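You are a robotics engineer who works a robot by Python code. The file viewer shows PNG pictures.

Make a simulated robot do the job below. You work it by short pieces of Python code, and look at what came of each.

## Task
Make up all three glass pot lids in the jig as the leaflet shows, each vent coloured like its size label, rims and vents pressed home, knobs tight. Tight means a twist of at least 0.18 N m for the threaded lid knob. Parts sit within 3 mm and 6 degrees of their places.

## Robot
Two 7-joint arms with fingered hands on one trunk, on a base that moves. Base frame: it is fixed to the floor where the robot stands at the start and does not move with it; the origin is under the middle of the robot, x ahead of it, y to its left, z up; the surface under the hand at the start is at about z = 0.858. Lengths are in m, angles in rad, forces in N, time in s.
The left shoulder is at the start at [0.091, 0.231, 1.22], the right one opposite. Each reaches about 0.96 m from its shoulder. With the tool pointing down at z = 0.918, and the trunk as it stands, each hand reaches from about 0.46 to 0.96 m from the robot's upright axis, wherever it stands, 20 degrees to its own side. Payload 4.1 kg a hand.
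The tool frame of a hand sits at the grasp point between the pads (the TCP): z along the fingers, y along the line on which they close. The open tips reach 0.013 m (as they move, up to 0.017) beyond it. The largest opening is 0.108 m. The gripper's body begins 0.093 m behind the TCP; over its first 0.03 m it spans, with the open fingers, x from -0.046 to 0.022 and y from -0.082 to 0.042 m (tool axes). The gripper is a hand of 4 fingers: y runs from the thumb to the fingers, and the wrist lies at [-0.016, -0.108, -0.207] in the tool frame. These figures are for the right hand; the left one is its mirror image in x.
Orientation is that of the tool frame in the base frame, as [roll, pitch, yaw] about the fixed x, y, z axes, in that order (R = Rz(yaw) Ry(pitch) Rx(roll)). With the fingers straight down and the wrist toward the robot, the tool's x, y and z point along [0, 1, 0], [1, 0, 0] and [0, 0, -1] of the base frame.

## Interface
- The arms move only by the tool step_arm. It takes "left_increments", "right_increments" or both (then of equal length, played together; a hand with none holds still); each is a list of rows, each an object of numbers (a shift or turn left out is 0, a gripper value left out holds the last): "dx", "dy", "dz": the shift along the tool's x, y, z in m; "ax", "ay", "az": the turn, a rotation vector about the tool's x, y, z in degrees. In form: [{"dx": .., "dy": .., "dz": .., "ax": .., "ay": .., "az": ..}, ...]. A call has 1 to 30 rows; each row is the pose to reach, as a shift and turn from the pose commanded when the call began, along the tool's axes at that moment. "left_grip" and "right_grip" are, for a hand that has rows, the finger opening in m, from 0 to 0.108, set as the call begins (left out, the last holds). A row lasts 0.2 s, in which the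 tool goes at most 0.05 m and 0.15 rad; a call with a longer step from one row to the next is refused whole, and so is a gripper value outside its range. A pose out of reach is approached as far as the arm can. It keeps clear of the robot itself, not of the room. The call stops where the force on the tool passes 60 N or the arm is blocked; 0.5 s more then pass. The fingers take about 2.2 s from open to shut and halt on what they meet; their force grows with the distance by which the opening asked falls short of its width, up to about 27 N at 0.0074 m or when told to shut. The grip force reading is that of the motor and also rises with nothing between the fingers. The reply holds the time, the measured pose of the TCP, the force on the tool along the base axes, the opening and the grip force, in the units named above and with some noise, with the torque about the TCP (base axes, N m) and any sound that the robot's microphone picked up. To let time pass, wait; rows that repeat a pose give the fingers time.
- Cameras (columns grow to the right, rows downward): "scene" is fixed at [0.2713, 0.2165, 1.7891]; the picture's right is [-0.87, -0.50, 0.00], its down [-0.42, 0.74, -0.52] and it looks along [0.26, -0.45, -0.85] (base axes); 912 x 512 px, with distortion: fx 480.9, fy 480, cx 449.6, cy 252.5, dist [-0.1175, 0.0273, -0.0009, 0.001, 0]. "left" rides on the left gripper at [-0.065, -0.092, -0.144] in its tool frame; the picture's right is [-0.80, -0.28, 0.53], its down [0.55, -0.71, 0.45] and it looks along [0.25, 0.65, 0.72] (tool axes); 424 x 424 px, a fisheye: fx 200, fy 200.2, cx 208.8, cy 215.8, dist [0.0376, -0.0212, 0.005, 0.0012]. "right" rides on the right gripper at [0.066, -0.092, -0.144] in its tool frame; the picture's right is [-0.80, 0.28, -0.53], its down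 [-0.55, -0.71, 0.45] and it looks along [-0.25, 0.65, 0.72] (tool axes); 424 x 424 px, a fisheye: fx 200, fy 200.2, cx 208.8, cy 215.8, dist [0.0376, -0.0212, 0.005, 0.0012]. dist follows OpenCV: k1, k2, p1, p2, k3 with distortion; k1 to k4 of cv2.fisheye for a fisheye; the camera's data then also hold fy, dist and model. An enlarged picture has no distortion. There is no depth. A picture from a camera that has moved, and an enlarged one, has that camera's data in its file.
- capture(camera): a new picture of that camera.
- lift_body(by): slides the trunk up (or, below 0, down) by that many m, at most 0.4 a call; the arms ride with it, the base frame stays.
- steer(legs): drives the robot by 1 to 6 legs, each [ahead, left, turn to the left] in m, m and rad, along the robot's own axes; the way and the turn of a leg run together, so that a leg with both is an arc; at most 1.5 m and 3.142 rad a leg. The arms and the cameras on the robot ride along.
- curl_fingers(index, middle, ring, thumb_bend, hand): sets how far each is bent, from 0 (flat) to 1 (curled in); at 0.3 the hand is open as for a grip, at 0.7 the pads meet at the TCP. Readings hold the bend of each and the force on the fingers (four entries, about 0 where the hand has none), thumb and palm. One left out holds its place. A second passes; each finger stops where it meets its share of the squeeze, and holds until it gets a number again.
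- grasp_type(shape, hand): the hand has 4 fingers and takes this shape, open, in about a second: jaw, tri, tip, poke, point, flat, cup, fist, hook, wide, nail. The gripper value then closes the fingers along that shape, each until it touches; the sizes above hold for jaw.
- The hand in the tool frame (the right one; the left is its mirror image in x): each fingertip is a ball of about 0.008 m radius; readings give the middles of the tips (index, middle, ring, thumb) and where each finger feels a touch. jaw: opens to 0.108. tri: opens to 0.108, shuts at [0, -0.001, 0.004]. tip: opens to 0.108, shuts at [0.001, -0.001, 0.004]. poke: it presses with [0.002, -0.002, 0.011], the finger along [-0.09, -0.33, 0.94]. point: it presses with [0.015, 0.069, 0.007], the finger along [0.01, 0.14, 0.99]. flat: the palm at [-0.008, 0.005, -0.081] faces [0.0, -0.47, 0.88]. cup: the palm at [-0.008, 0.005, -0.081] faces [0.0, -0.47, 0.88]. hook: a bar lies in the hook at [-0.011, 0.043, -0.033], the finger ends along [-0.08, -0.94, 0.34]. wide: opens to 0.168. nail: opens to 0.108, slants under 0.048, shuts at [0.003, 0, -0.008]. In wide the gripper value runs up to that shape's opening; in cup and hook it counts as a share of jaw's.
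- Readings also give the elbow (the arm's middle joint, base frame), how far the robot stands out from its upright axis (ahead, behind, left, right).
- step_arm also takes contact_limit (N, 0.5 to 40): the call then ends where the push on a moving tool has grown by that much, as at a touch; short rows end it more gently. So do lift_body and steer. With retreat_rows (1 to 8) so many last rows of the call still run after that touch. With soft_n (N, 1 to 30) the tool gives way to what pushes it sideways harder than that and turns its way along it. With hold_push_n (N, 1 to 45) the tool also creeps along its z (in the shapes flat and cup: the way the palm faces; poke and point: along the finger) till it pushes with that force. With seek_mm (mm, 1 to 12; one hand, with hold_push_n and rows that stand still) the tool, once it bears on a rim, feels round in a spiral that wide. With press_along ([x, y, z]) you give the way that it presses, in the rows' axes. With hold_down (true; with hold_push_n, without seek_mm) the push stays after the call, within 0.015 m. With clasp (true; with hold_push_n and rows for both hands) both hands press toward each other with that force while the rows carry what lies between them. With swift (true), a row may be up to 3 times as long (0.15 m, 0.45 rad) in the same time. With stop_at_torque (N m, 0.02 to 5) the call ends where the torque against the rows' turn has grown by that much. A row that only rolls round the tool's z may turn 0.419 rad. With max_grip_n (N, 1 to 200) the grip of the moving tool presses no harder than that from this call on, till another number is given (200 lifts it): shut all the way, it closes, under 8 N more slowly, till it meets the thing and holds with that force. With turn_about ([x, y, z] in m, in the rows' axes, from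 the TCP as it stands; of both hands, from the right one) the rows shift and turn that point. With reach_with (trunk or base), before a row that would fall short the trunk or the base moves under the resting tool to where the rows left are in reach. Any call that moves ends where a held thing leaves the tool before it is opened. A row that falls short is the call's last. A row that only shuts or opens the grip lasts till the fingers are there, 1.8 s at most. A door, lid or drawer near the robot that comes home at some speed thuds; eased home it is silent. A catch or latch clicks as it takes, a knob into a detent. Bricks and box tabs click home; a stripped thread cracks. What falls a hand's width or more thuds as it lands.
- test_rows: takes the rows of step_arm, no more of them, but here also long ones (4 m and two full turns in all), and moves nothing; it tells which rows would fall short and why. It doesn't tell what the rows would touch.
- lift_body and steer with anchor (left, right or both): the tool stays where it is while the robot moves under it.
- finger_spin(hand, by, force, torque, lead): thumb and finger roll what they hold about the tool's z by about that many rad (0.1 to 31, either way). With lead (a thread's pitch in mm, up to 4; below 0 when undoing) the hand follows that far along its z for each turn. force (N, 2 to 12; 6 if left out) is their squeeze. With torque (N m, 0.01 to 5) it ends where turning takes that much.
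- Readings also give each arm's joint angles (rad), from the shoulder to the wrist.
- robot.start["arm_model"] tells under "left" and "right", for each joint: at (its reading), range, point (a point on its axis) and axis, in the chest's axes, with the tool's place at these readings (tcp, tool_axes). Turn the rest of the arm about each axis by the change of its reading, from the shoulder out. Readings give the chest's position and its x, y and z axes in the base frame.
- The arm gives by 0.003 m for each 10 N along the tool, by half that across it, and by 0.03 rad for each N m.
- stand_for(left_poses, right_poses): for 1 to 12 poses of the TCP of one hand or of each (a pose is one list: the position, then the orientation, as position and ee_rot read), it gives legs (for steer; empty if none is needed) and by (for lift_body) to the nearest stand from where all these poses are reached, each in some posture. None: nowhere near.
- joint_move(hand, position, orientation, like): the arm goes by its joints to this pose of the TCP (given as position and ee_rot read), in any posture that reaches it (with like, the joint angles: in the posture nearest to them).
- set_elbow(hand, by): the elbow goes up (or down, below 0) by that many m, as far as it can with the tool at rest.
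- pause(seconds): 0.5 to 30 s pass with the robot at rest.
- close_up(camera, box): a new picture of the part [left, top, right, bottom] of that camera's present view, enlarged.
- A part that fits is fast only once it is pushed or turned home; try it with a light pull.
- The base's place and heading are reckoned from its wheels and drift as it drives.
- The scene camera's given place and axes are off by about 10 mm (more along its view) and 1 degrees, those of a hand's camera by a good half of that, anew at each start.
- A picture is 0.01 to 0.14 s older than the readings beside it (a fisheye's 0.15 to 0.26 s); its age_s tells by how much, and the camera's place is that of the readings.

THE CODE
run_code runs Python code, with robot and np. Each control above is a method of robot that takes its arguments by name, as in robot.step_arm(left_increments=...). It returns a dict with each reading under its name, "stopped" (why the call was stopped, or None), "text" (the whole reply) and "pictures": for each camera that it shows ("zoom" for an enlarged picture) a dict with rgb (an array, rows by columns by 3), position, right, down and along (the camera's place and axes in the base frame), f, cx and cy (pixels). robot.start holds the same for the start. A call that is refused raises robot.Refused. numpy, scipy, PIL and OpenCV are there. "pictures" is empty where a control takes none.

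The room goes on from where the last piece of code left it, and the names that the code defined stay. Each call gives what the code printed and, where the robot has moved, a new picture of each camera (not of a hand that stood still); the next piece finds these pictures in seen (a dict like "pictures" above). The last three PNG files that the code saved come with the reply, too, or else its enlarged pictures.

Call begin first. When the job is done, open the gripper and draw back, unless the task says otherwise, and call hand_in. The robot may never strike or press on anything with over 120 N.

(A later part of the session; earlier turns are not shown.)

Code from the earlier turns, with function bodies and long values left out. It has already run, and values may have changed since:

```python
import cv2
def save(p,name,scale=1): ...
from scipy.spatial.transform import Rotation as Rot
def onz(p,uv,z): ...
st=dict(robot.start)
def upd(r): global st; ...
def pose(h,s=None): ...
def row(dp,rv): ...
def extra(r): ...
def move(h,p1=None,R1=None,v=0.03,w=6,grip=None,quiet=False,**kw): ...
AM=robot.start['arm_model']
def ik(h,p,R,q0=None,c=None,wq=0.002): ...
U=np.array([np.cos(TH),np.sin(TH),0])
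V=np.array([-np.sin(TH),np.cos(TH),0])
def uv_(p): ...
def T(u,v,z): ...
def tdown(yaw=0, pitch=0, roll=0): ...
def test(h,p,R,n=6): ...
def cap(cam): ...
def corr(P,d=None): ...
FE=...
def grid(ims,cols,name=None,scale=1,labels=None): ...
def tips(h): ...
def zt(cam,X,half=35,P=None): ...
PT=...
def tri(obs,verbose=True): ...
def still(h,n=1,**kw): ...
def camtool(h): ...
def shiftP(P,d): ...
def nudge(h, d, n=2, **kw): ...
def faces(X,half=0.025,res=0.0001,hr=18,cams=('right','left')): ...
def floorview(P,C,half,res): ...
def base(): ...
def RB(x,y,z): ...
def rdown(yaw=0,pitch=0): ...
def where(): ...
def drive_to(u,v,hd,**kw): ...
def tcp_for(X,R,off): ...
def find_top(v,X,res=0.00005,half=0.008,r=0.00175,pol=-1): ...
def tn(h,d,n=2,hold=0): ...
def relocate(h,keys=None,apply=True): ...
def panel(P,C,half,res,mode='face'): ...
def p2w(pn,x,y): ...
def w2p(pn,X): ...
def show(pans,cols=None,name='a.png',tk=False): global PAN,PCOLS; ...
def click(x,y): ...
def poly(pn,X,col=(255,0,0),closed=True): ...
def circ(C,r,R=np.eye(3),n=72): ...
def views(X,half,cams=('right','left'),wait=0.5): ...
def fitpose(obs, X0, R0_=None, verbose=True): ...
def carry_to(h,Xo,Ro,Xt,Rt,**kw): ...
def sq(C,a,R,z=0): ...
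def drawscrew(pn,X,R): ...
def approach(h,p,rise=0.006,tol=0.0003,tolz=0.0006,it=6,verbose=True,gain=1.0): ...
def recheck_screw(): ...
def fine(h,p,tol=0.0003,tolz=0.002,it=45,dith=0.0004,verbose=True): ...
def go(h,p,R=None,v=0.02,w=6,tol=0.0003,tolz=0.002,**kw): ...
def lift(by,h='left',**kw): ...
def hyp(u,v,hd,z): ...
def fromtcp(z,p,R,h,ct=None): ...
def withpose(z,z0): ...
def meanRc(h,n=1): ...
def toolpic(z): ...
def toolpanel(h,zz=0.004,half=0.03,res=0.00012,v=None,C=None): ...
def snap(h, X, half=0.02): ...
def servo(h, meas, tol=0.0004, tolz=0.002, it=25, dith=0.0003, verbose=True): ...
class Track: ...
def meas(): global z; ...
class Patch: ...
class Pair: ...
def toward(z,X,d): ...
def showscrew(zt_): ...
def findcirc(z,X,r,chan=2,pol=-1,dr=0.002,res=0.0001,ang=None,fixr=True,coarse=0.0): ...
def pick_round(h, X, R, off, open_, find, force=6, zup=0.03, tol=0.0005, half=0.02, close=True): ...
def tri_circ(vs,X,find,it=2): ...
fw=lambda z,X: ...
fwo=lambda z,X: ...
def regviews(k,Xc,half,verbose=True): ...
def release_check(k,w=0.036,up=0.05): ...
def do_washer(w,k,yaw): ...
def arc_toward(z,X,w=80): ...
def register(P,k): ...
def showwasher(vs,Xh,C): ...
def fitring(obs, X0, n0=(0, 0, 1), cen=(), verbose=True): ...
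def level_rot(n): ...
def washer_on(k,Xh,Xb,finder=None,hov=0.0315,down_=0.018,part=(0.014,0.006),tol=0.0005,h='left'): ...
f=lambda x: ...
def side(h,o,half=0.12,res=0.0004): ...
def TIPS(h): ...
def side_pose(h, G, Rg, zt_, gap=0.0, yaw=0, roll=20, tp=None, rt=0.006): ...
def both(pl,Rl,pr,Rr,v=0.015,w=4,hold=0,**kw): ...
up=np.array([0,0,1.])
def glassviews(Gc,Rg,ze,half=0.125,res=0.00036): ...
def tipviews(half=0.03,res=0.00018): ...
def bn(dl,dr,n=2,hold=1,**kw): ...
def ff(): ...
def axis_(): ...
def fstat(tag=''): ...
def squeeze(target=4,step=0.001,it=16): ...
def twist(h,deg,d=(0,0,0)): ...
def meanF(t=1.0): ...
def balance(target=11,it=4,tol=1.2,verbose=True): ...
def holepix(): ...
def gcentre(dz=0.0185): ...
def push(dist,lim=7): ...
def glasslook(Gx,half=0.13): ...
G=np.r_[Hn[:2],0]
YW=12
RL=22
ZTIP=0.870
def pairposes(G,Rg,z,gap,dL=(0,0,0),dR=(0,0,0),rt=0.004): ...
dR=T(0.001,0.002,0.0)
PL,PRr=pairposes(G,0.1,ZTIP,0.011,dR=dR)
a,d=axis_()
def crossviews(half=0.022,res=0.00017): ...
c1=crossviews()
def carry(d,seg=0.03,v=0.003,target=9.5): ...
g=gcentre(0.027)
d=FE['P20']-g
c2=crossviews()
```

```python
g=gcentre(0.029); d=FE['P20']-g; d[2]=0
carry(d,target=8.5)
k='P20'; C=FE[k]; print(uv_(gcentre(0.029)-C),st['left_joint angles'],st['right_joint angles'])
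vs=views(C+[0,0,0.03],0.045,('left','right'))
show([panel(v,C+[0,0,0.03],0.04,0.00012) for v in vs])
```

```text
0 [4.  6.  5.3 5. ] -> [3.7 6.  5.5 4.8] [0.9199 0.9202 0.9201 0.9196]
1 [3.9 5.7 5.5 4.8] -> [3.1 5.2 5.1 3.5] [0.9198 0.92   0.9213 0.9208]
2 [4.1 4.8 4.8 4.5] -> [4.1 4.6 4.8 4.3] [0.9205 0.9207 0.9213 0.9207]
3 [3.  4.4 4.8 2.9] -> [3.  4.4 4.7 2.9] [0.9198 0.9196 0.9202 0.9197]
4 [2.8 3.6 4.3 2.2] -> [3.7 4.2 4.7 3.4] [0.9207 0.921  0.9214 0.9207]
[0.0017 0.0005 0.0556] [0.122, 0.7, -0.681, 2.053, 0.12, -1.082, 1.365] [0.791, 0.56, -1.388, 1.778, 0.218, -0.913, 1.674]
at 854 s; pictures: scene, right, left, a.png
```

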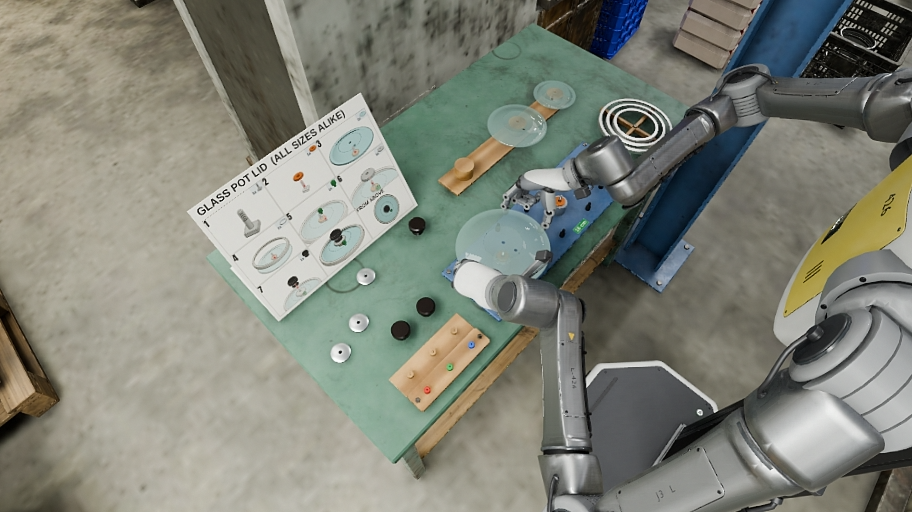

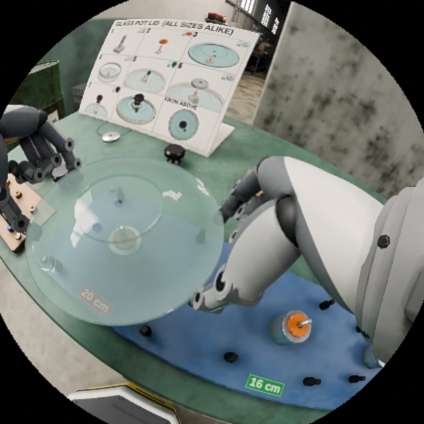

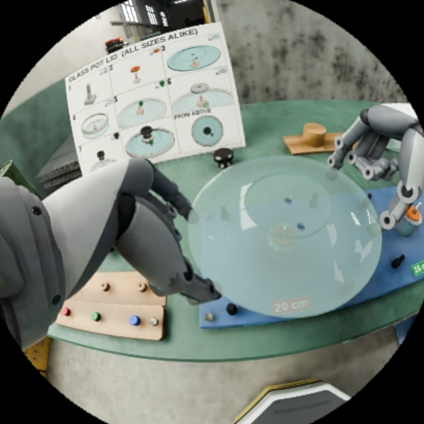

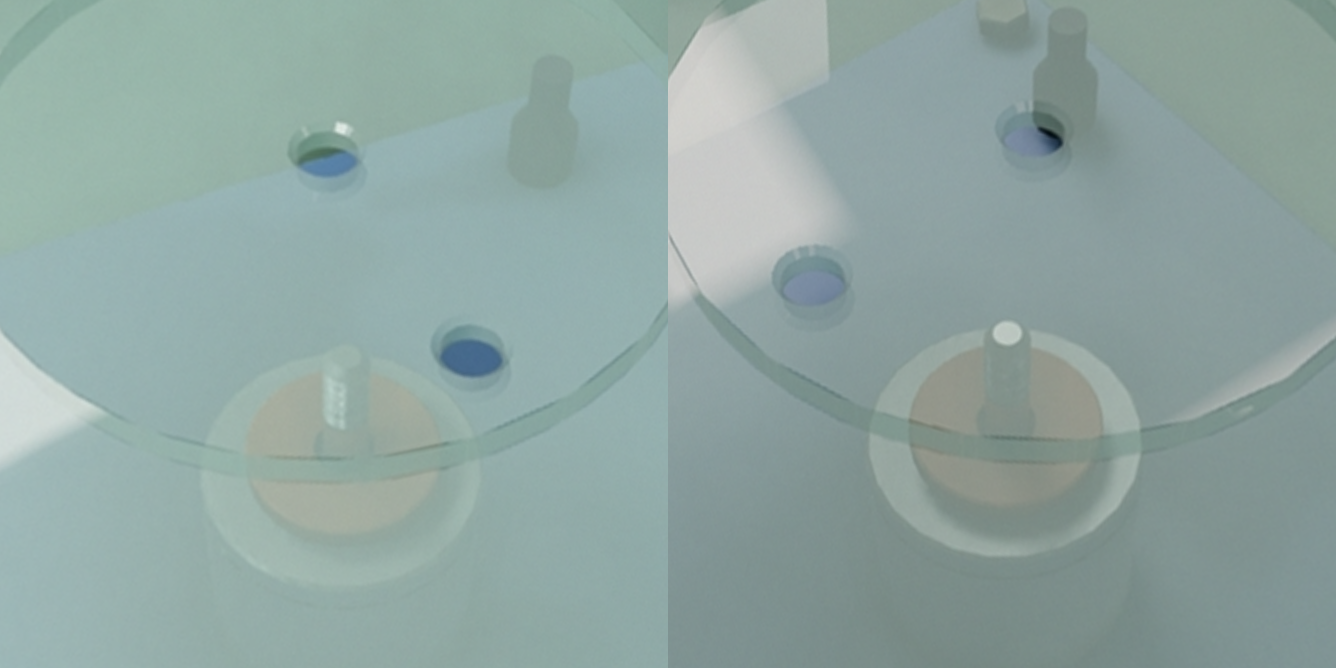

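```python
def regtip(P,uv,Xtip):
    Y=onz(corr(P),uv,Xtip[2]); return shiftP(P,Xtip-Y)
def hole_vs_tip(hl,hr,tl,tr,k):
    Xtip=FE[k]+[0,0,0.024]
    (Pl,a),(Pr,b)=click(*tl),click(*tr); Ql=regtip(Pl,a,Xtip); Qr=regtip(Pr,b,Xtip)
    H=tri([(Ql,click(*hl)[1]),(Qr,click(*hr)[1])]); print('hole - tip',(uv_(H-Xtip)*1000).round(2)); return H-Xtip,Ql,Qr
dH,Ql,Qr=hole_vs_tip((325,149),(1033,127),(347,356),(1007,333),'P20')
Hv=tri([(Ql,click(471,347)[1]),(Qr,click(812,270)[1])]); print(uv_(Hv-C-[0,0,0.024]-dH)*1000)
def rot_pair(X,rv,d=(0,0,0),n=10):
    rows={}
    for h in ('left','right'):
        p,R=pose(h); a=[]
        for i in range(n):
            s_=(i+1)/n; M=Rot.from_rotvec(np.array(rv,float)*s_,degrees=True).as_matrix()
            a.append(row(R.T@(X+M@(p-X)+np.array(d)*s_-p),R.T@np.array(rv,float)*s_))
        rows[h+'_increments']=a
    r=upd(robot.step_arm(**rows)); extra(r)
    if r['stopped']: print(r['stopped'])
    print(ff()); return r
Hh=C+[0,0,0.024]+dH
rot_pair(Hh,[0,0,-10],[-dH[0],-dH[1],0],12); balance(8.5,it=3)
bn([0,0,0.009-dH[2]],[0,0,0.009-dH[2]],10,0); balance(8.5,it=3)
vs=views(C+[0,0,0.024],0.045,('left','right'))
def contrast(pn):
    im=pn['im'].astype(np.float32); m=cv2.GaussianBlur(im,(0,0),40); pn['im']=np.clip(m+(im-m)*2.5,0,255).astype(np.uint8); return pn
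show([contrast(panel(v,C+[0,0,0.02],0.04,0.00012)) for v in vs]); grid([p['im'] for p in crossviews()],4,'b.png')
```

```text
tri [ 0.4994 -0.1788  0.9516] miss mm [0.07, 0.07]
hole - tip [ 4.31  1.02 33.28]
tri [ 0.4682 -0.1812  0.9529] miss mm [0.28, 0.28]
[-31.1177  -2.4125   1.3107]
[3.5 4.2 5.7 2.2]
  axial 7.4 lateral 0.9 weight L 1.5 R 1.6 ff [3.6 4.1 5.4 2.4] z [0.92   0.9216 0.9215 0.9207]
  axial 6.0 lateral 1.0 weight L 1.4 R 1.4 ff [2.8 3.9 5.  1.8] z [0.8959 0.8973 0.8972 0.8961]
  axial 7.9 lateral 0.9 weight L 1.4 R 1.8 ff [4.  4.6 5.6 3. ] z [0.8957 0.8973 0.8972 0.8961]
at 863 s; pictures: scene, right, left, a.png, b.png
```

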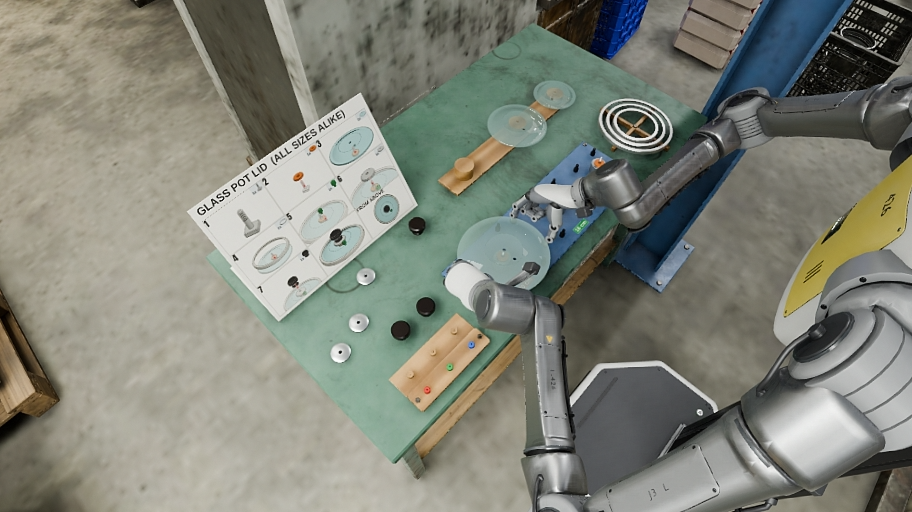

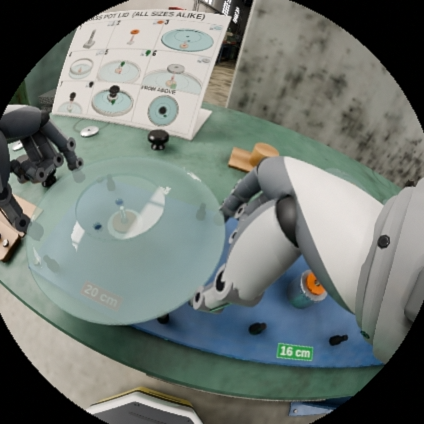

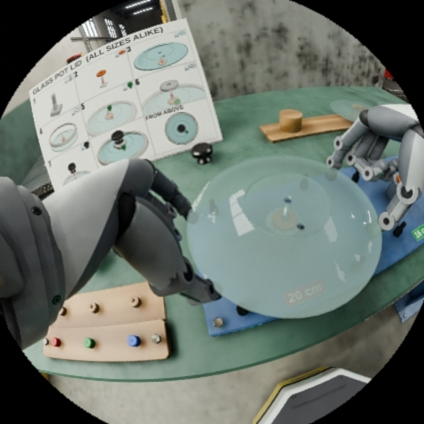

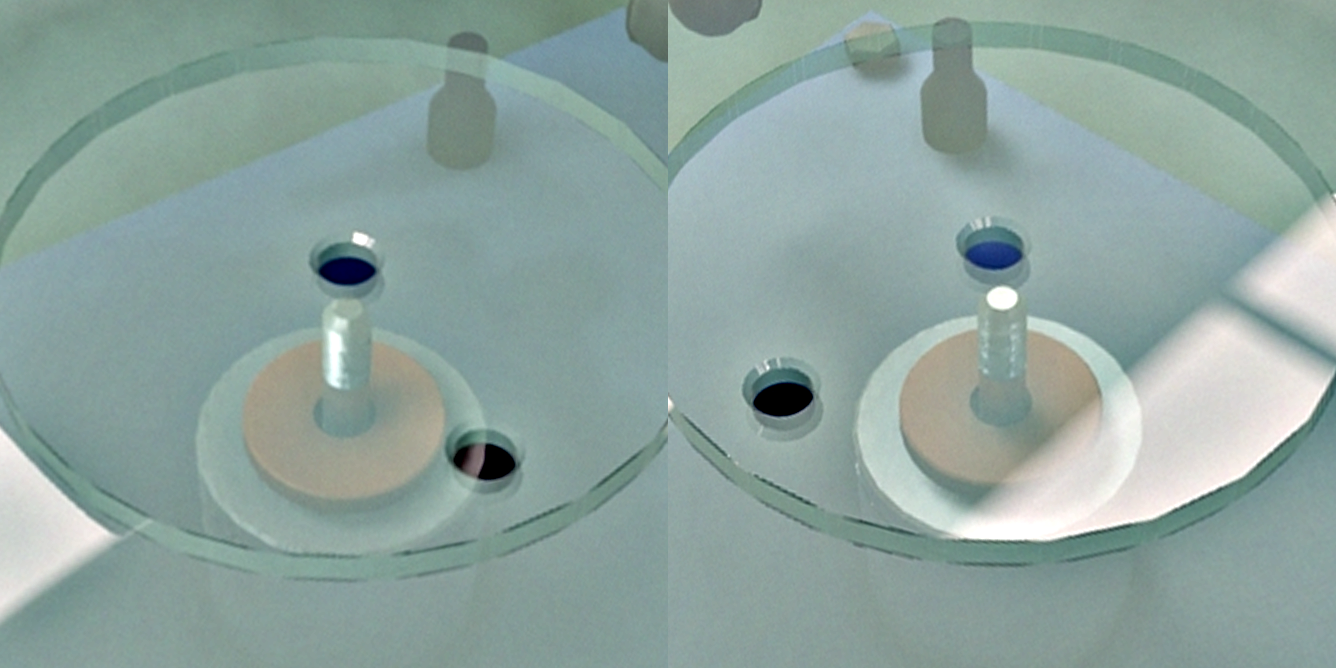

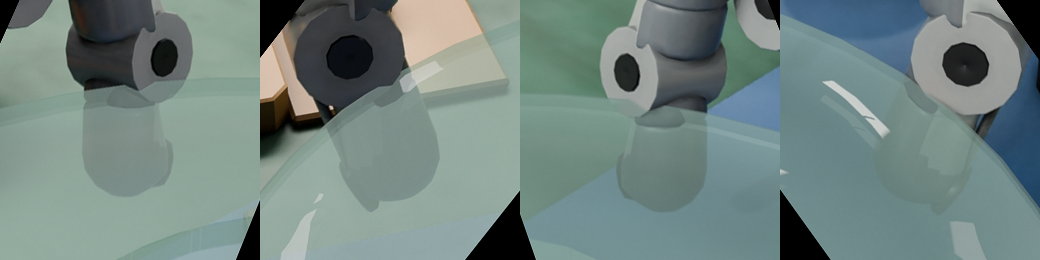

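```python
print(hole_vs_tip((346,258),(993,241),(347,311),(1002,298),'P20'))
```

```text
tri [ 0.4943 -0.1792  0.9284] miss mm [0.09, 0.09]
hole - tip [-0.77  0.65 10.09]
(array([-0.0006,  0.0008,  0.0101]), {'position': array([ 0.3673, -0.1905,  1.0598]), 'right': array([-0.4051, -0.8932, -0.1953]), 'down': array([-0.6586,  0.4332, -0.6152]), 'along': array([ 0.6341, -0.1206, -0.7637]), 'f': 611.1, 'cx': -64.5, 'cy': 250.4, 'age_s': 0.216, 'rgb': array([[[ 85, 121,  99],
        [ 85, 121,  99],
        [ 85, 121,  99],
        ...,
        [167, 171, 170],
        [168, 172, 170],
        [168, 173, 169]],

       [[ 87, 122, 101],
        [ 86, 122, 101],
        [ 87, 122, 101],
        ...,
        [167, 173, 171],
        [166, 171, 169],
        [144, 149, 148]],

       [[ 89, 124, 103],
        [ 89, 124, 104],
        [ 89, 124, 104],
        ...,
        [168, 173, 171],
        [149, 154, 153],
        [101, 107, 107]],

       ...,

       [[143, 168, 167],
        [142, 167, 166],
        [143, 168, 167],
        ...,
        [127, 154, 151],
        [129, 155, 153],
        [128, 154, 151]],

       [[144, 167, 167],
        [143, 167, 167],
        [143, 167, 166],
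        ...,
        [129, 155, 152],
        [130, 156, 153],
        [129, 156, 152]],

       [[145, 167, 167],
        [144, 167, 167],
        [144, 167, 166],
        ...,
        [130, 156, 153],
        [129, 155, 153],
        [129, 156, 153]]], shape=(424, 424, 3), dtype=uint8), 'cam': 'left'}, {'position': array([ 0.3325, -0.3416,  1.0592]), 'right': array([ 0.0415, -0.9811,  0.1889]), 'down': array([-0.7667, -0.1525, -0.6236]), 'along': array([ 0.6406, -0.1189, -0.7586]), 'f': 591.0, 'cx': 517.0, 'cy': 235.6, 'age_s': 0.21, 'rgb': array([[[ 29,  32,  33],
        [ 29,  32,  33],
        [ 24,  26,  28],
        ...,
        [129, 155, 135],
        [127, 154, 134],
        [130, 157, 137]],

       [[ 58,  60,  62],
        [ 58,  60,  61],
        [ 51,  53,  55],
        ...,
        [129, 155, 134],
        [130, 155, 135],
        [130, 155, 135]],

       [[ 55,  56,  58],
        [ 54,  55,  57],
        [ 52,  53,  56],
        ...,
        [128, 153, 133],
        [127, 152, 132],
        [126, 151, 131]],

       ...,

       [[142, 163, 160],
        [143, 164, 161],
        [141, 162, 159],
        ...,
        [140, 162, 162],
        [140, 162, 162],
        [139, 161, 161]],

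       [[143, 163, 159],
        [142, 162, 159],
        [142, 163, 160],
        ...,
        [140, 162, 161],
        [140, 161, 161],
        [141, 162, 161]],

       [[142, 163, 158],
        [143, 163, 160],
        [142, 162, 160],
        ...,
        [139, 161, 161],
        [140, 162, 161],
        [140, 161, 161]]], shape=(424, 424, 3), dtype=uint8), 'cam': 'right'})
at 863 s; pictures: none, as the robot has not moved
```

```python
d=0.00077*U-0.00065*V+np.array([0,0,-0.005]); r=bn(d,d,3,2); fstat()
def holeviews(k,dz=0.026,half=0.02,res=0.00006):
    X=FE[k]+[0,0,dz]
    vs=[snap(h,X,half) for h in ('left','right')]
    show([panel(v,X,half,res) for v in vs]); return vs
vs=holeviews('P20')
```

```text
sep 181.4 ff [4.2 3.8 4.7 3.2] FL [-0.3  7.8 -1.7] FR [ 0.8 -7.6 -1.3] z [0.8906 0.8908 0.8926 0.8915]
at 865 s; pictures: scene, right, left, a.png
```

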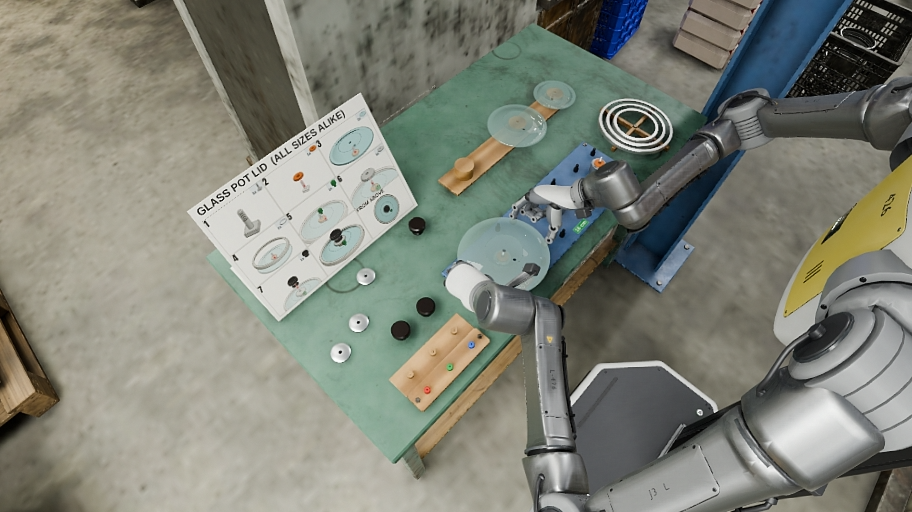

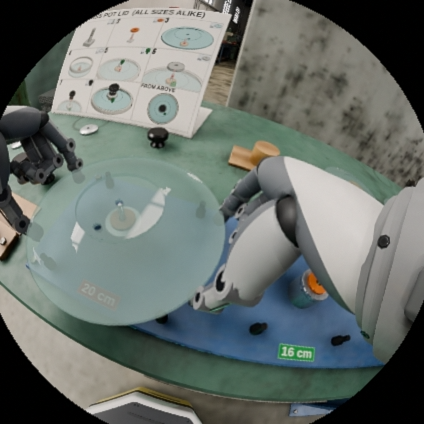

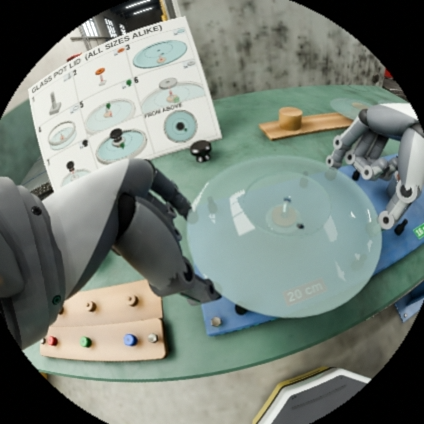

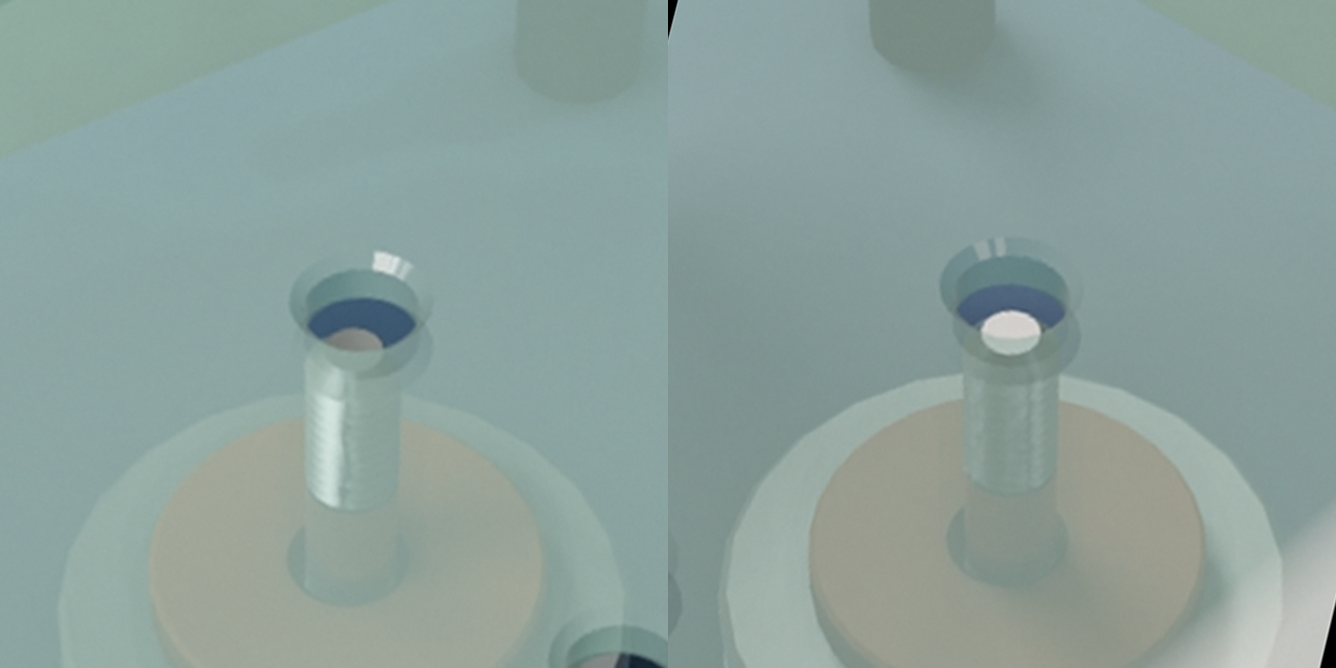

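```python
e=hole_vs_tip((361,302),(1011,286),(353,348),(1011,332),'P20')[0]
d=np.array([-e[0]*0.7,-e[1]*0.7,-0.009]); r=bn(d,d,6,2,contact_limit=4); fstat()
vs=holeviews('P20',0.018,0.025,0.000075)
```

```text
tri [ 0.4947 -0.1801  0.9227] miss mm [0.11, 0.11]
hole - tip [-0.38 -0.24  4.39]
 sep 182.1 ff [4.5 3.3 4.3 3.3] FL [-0.7  7.3 -1.4] FR [ 0.5 -6.9 -1.5] z [0.8816 0.8818 0.8828 0.8822]
at 868 s; pictures: scene, right, left, a.png
```

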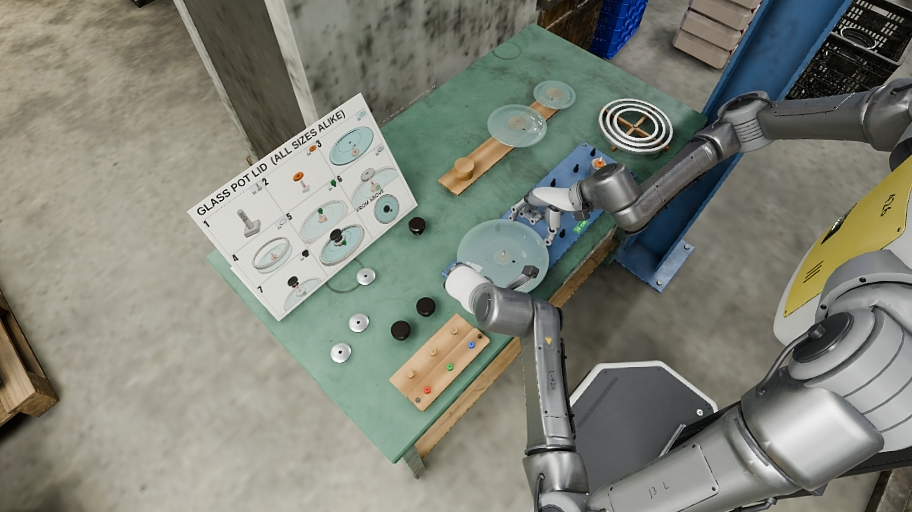

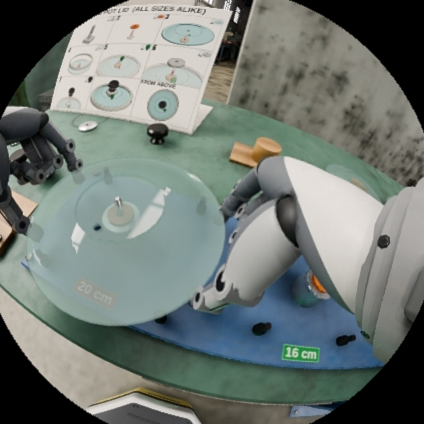

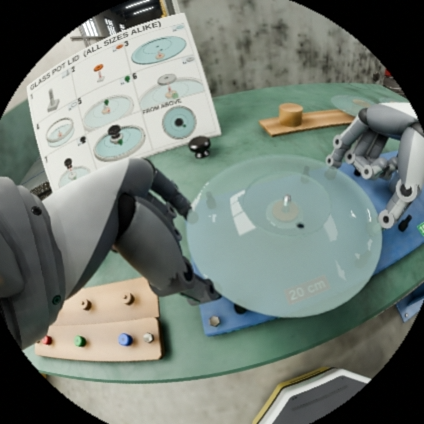

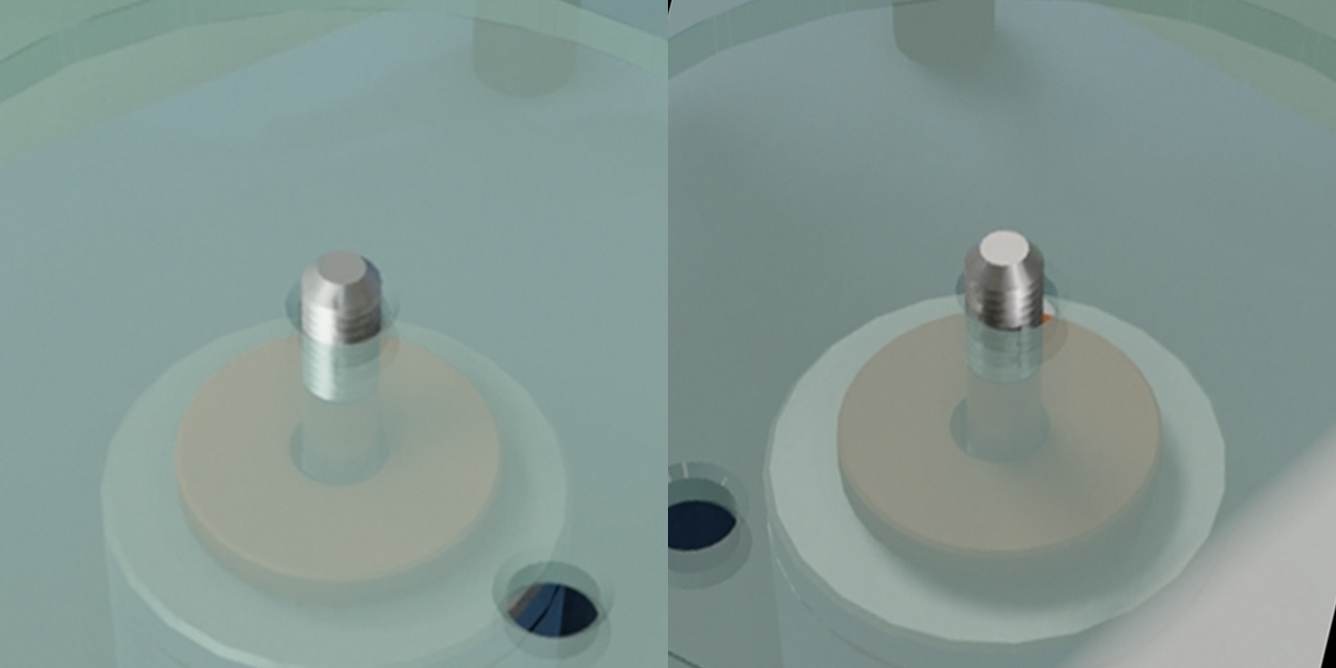

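```python
d=np.array([0,0,-0.0105]); r=bn(d,d,7,2,contact_limit=4); fstat(); extra(r)
vs=holeviews('P20',0.012,0.025,0.000075)
```

```text
sep 181.9 ff [3.5 4.9 4.2 3.5] FL [-0.6  7.8 -0.8] FR [ 1.  -7.9  0.1] z [0.8731 0.8731 0.872  0.8712]
at 871 s; pictures: scene, right, left, a.png
```

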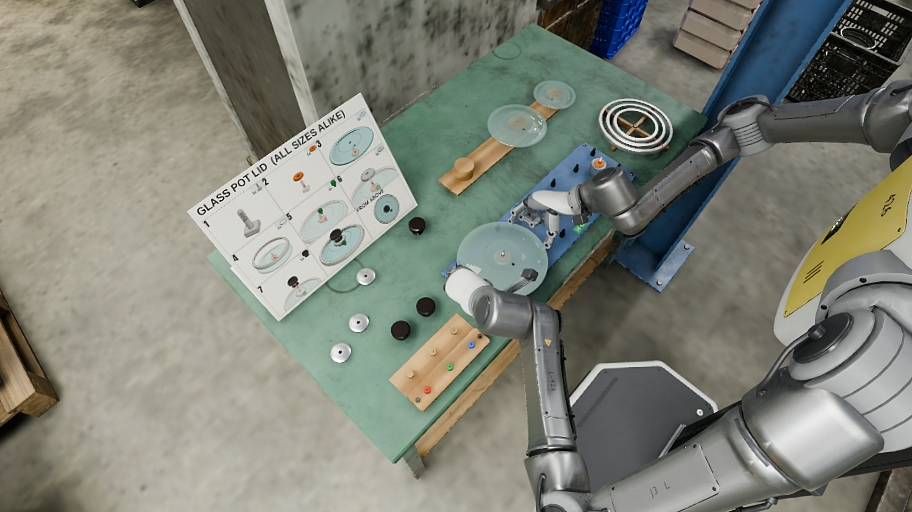

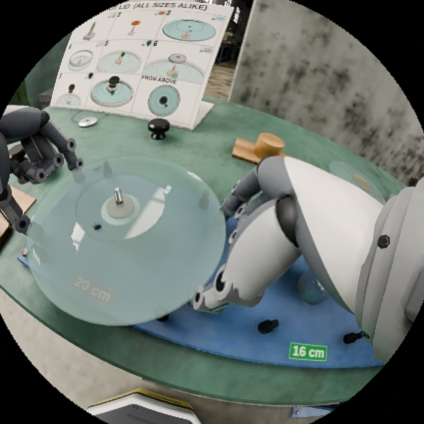

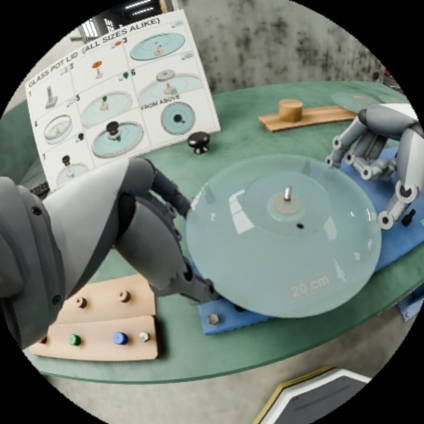

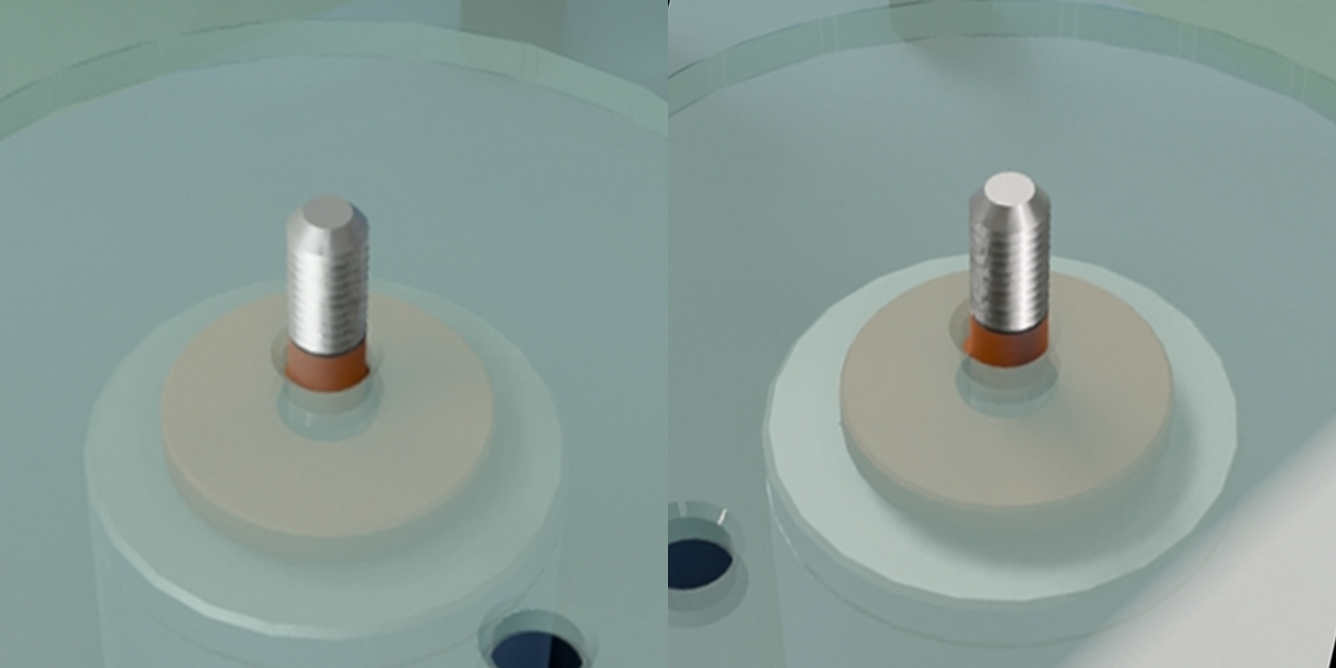

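```python
a,dd=axis_(); a[2]=0; a/=np.linalg.norm(a)
for i in range(4):
    bn(a*0.0015,-a*0.0015,2,1); fstat(i)
bn(a*0.005+[0,0,0.001],-a*0.005+[0,0,0.001],3,1); fstat()
vs=holeviews('P20',0.012,0.025,0.000075)
```

```text
0 sep 183.1 ff [2.4 2.9 3.8 1.9] FL [-0.4  8.1 -1.2] FR [ 0.6 -7.6  0.2] z [0.8715 0.8732 0.8736 0.8729]
1 sep 183.1 ff [1.9 1.8 2.9 1.4] FL [-0.4  8.1 -1.2] FR [ 0.6 -7.6  0.2] z [0.8699 0.8707 0.8722 0.8726]
2 sep 183.8 ff [1.6 1.8 1.6 1.3] FL [-0.4  8.1 -1.2] FR [ 0.6 -7.6  0.2] z [0.8712 0.8724 0.872  0.871 ]
3 sep 185.7 ff [0.8 1.1 1.2 0.7] FL [-0.4  8.1 -1.2] FR [ 0.6 -7.6  0.2] z [0.8714 0.8706 0.872  0.8718]
stopped in row 4 (right hand): the held thing left the tool; the commanded pose is now the measured one
 sep 192.7 ff [0.1 0.1 0.  0.1] FL [-0.4  8.1 -1.2] FR [ 0.6 -7.6  0.2] z [0.8727 0.8727 0.874  0.8723]
at 877 s; pictures: scene, right, left, a.png
```

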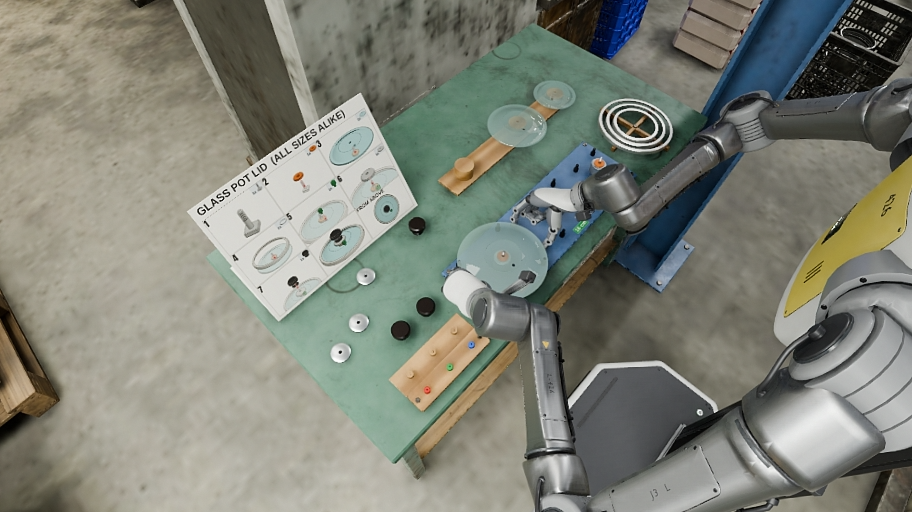

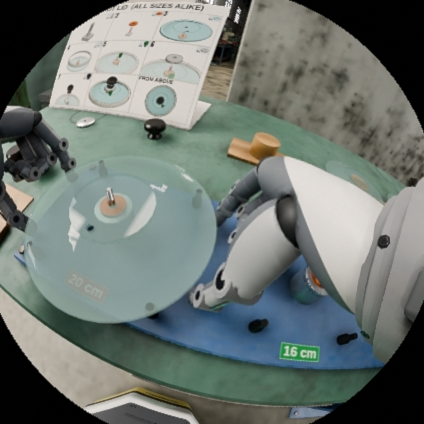

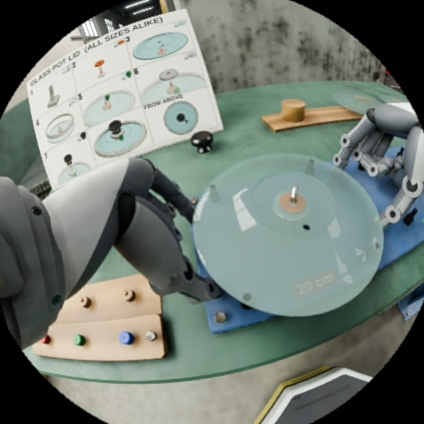

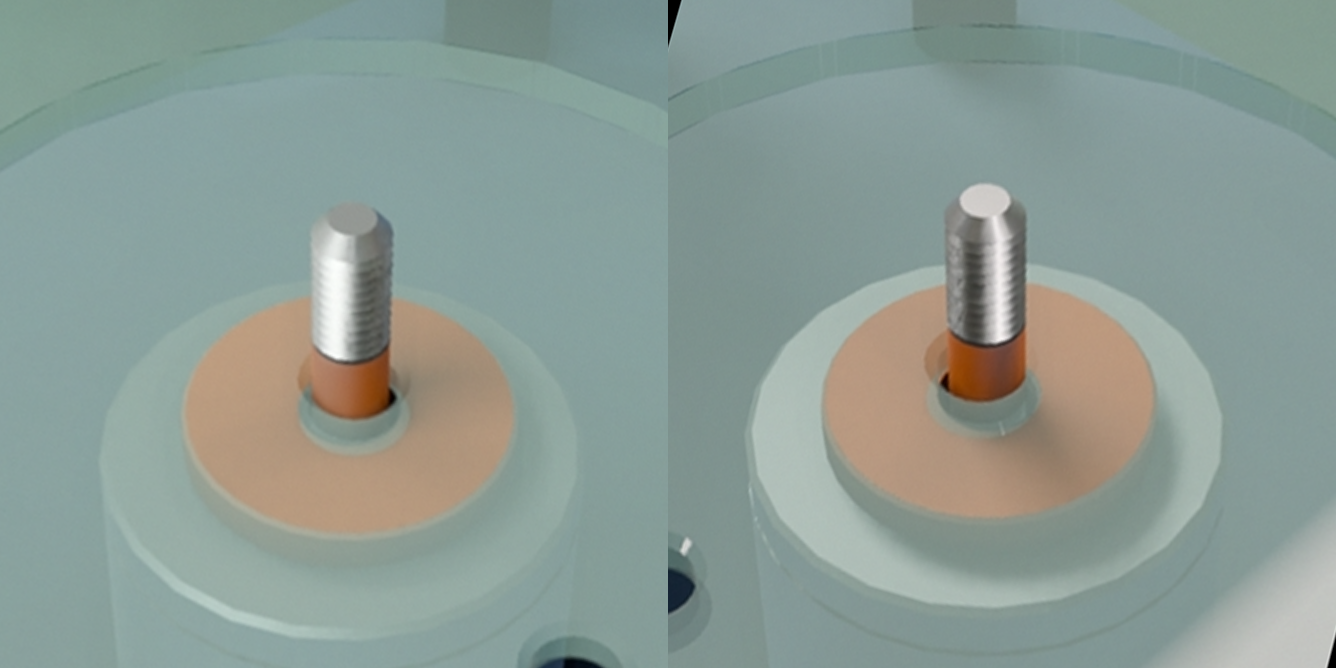

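```python
bn(a*0.007+[0,0,0.004],-a*0.007+[0,0,0.004],3,0)
r=bn(np.array([0,0,0.09])+a*0.004,np.array([0,0,0.09])-a*0.004,8,1); fstat()
v=snap('right',T(0.82,0.02,0.99),0.2); save(v['rgb'],'b.png')
print({k_:uv_(p).round(4) for k_,p in PT.items()})
```

```text
sep 214.3 ff [0. 0. 0. 0.] FL [ 0.1 -0.3 -0.1] FR [ 0.2 -0.1  0.1] z [0.9683 0.9683 0.9688 0.9673]
{'screw1': array([0.679 , 0.1501, 0.8984]), 'cap2': array([0.6264, 0.1286, 0.8573]), 'knobB': array([0.5413, 0.0114, 0.8809]), 'w1': array([0.4655, 0.0073, 0.8646]), 'vb': array([0.4179, 0.006 , 0.8682]), 'P20': array([ 0.495 , -0.1798,  0.8943]), 'w2': array([0.4659, 0.0715, 0.8646]), 'w3': array([0.4663, 0.1355, 0.8646]), 'rims': array([ 0.492, -0.77 ,  0.88 ]), 'g20': array([ 0.733 , -0.3204,  0.8962]), 'g16': array([ 0.728, -0.53 ,  0.89 ]), 'g12': array([ 0.728, -0.695,  0.89 ])}
at 881 s; pictures: scene, right, left, b.png
```

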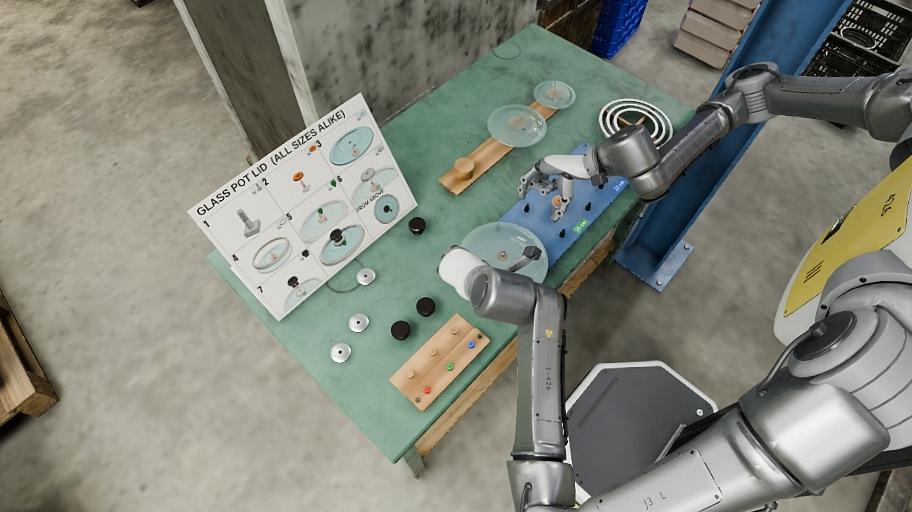

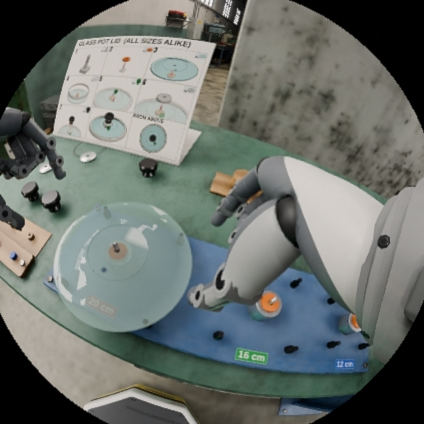

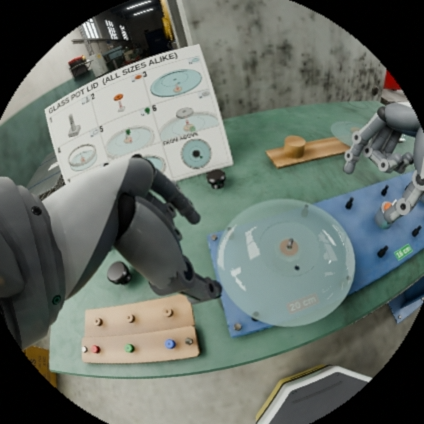

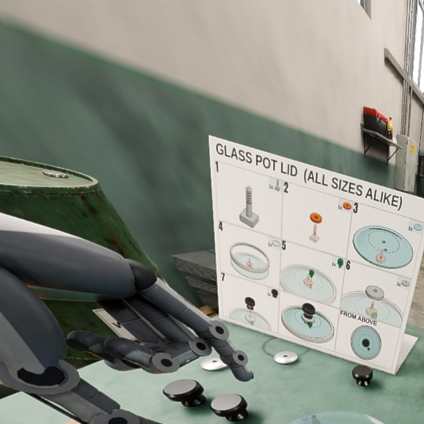

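```python
ims=[]
for box in ([60,76,104,120],[132,112,176,156],[86,106,130,150],[144,46,188+4,90+4]):
    z=robot.close_up(camera='right',box=box)['pictures']['zoom']; ims.append(cv2.resize(z['rgb'],(600,600),interpolation=cv2.INTER_CUBIC))
save(np.vstack([np.hstack(ims[:2]),np.hstack(ims[2:])]),'b.png')
z=robot.close_up(camera='scene',box=[240,160,420,300])['pictures']['zoom']; save(z['rgb'],'c.png')
```

```text
at 881 s; pictures: b.png, c.png
```

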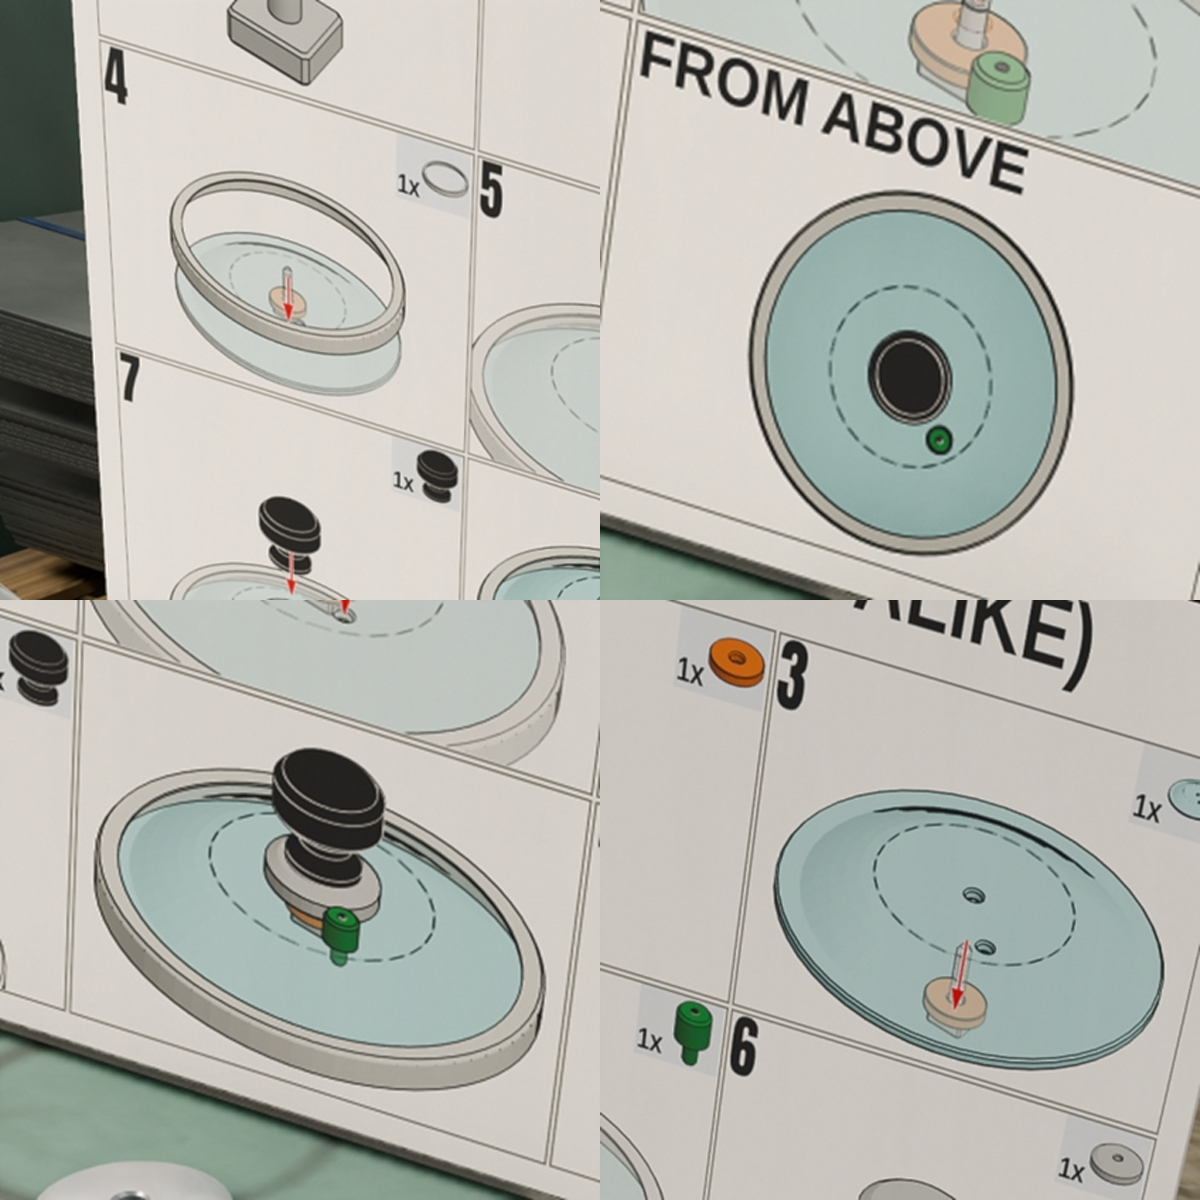

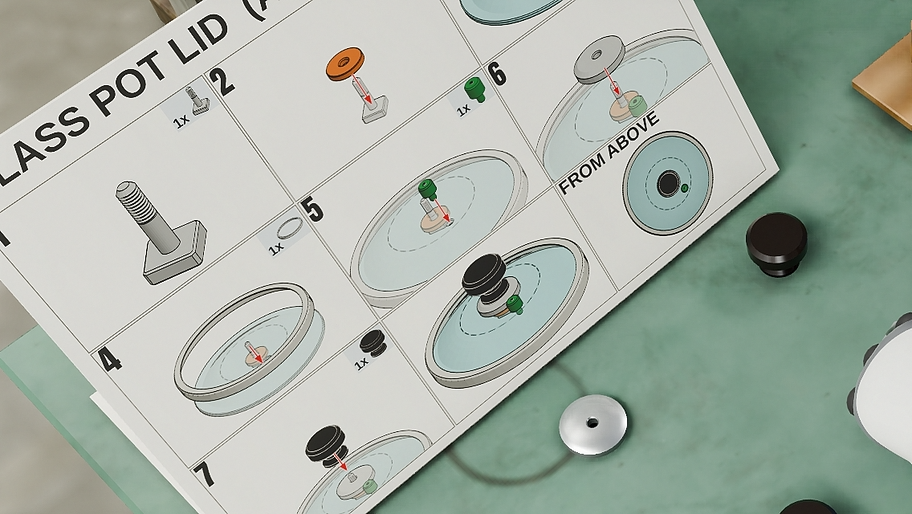

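```python
where(); print({k_:v_ for k_,v_ in st.items() if 'bend' in k_ or 'tip' in k_ or 'opening' in k_})
Gr=T(0.496,-0.763,0.874)
for YW,RL in ((-15,20),(-25,20),(-35,20)):
    (pl,Rl),(pr,Rr)=pairposes(Gr,0.102,0.865,0.008)
    print(YW)
    for h,p,R in (('left',pl,Rl),('right',pr,Rr)):
        q,e,pts=ik(h,p,R); print('  ',h,q.round(2),round(e,4),'elb',uv_(pts[3]).round(2),'wr',uv_(pts[5]).round(2))
print(AM['left']['range'])
for h in ('left','right'): print(st[h+'_joint angles'],uv_(pose(h)[0]))
```

```text
base uv [-0.0713 -0.2981] heading -0.5 out [0.629, 0.289, 0.599, 0.461] chest z 1.3836
{'left_bend': [0.44, 0.93, 0.95, 0.43], 'left_fingertips': [[-0.0001, 0.0428, 0.004], [0.0084, -0.0038, -0.0511], [0.0274, -0.0079, -0.0605], [0.0055, -0.0426, 0.0022]], 'right_bend': [0.44, 0.93, 0.95, 0.43], 'right_fingertips': [[0.0003, 0.0426, 0.0045], [-0.0096, -0.0034, -0.0519], [-0.0267, -0.008, -0.0603], [-0.0057, -0.0428, 0.0034]]}
-15
   left [ 1.18 -0.4  -2.    0.53  0.74 -0.51  1.9 ] 0.0059 elb [ 0.27 -0.29  1.21] wr [ 0.43 -0.55  1.06]
   right [ 0.26  1.3  -1.07  1.43  0.31 -0.07  1.67] 0.0 elb [ 0.07 -0.9   1.27] wr [ 0.34 -0.91  1.06]
-25
   left [ 1.21 -0.4  -2.05  0.47  0.97 -0.35  1.61] 0.017 elb [ 0.27 -0.29  1.21] wr [ 0.46 -0.54  1.06]
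   right [ 0.09  1.27 -0.87  1.54  0.17 -0.27  1.83] 0.0 elb [ 0.04 -0.9   1.25] wr [ 0.32 -0.88  1.06]
-35
   left [ 1.23 -0.4  -1.99  0.44  1.28 -0.27  1.15] 0.0349 elb [ 0.28 -0.29  1.22] wr [ 0.48 -0.52  1.07]
   right [ 0.01  1.25 -0.8   1.64  0.05 -0.47  2.03] 0.0 elb [ 0.02 -0.89  1.24] wr [ 0.3  -0.85  1.06]
[[-1.15192, 2.96706], [-0.40143, 2.56563], [-2.56563, 2.56563], [0.03491, 2.51327], [-2.86234, 2.86234], [-2.00713, 2.00713], [-3.00197, 3.00197]]
[0.208, 0.869, -0.663, 2.119, 0.387, -1.014, 1.227] [ 0.49   -0.0766  0.9718]
[0.763, 0.609, -1.328, 1.97, 0.178, -1.152, 1.798] [ 0.4964 -0.2891  0.9724]
at 881 s; pictures: none, as the robot has not moved
```

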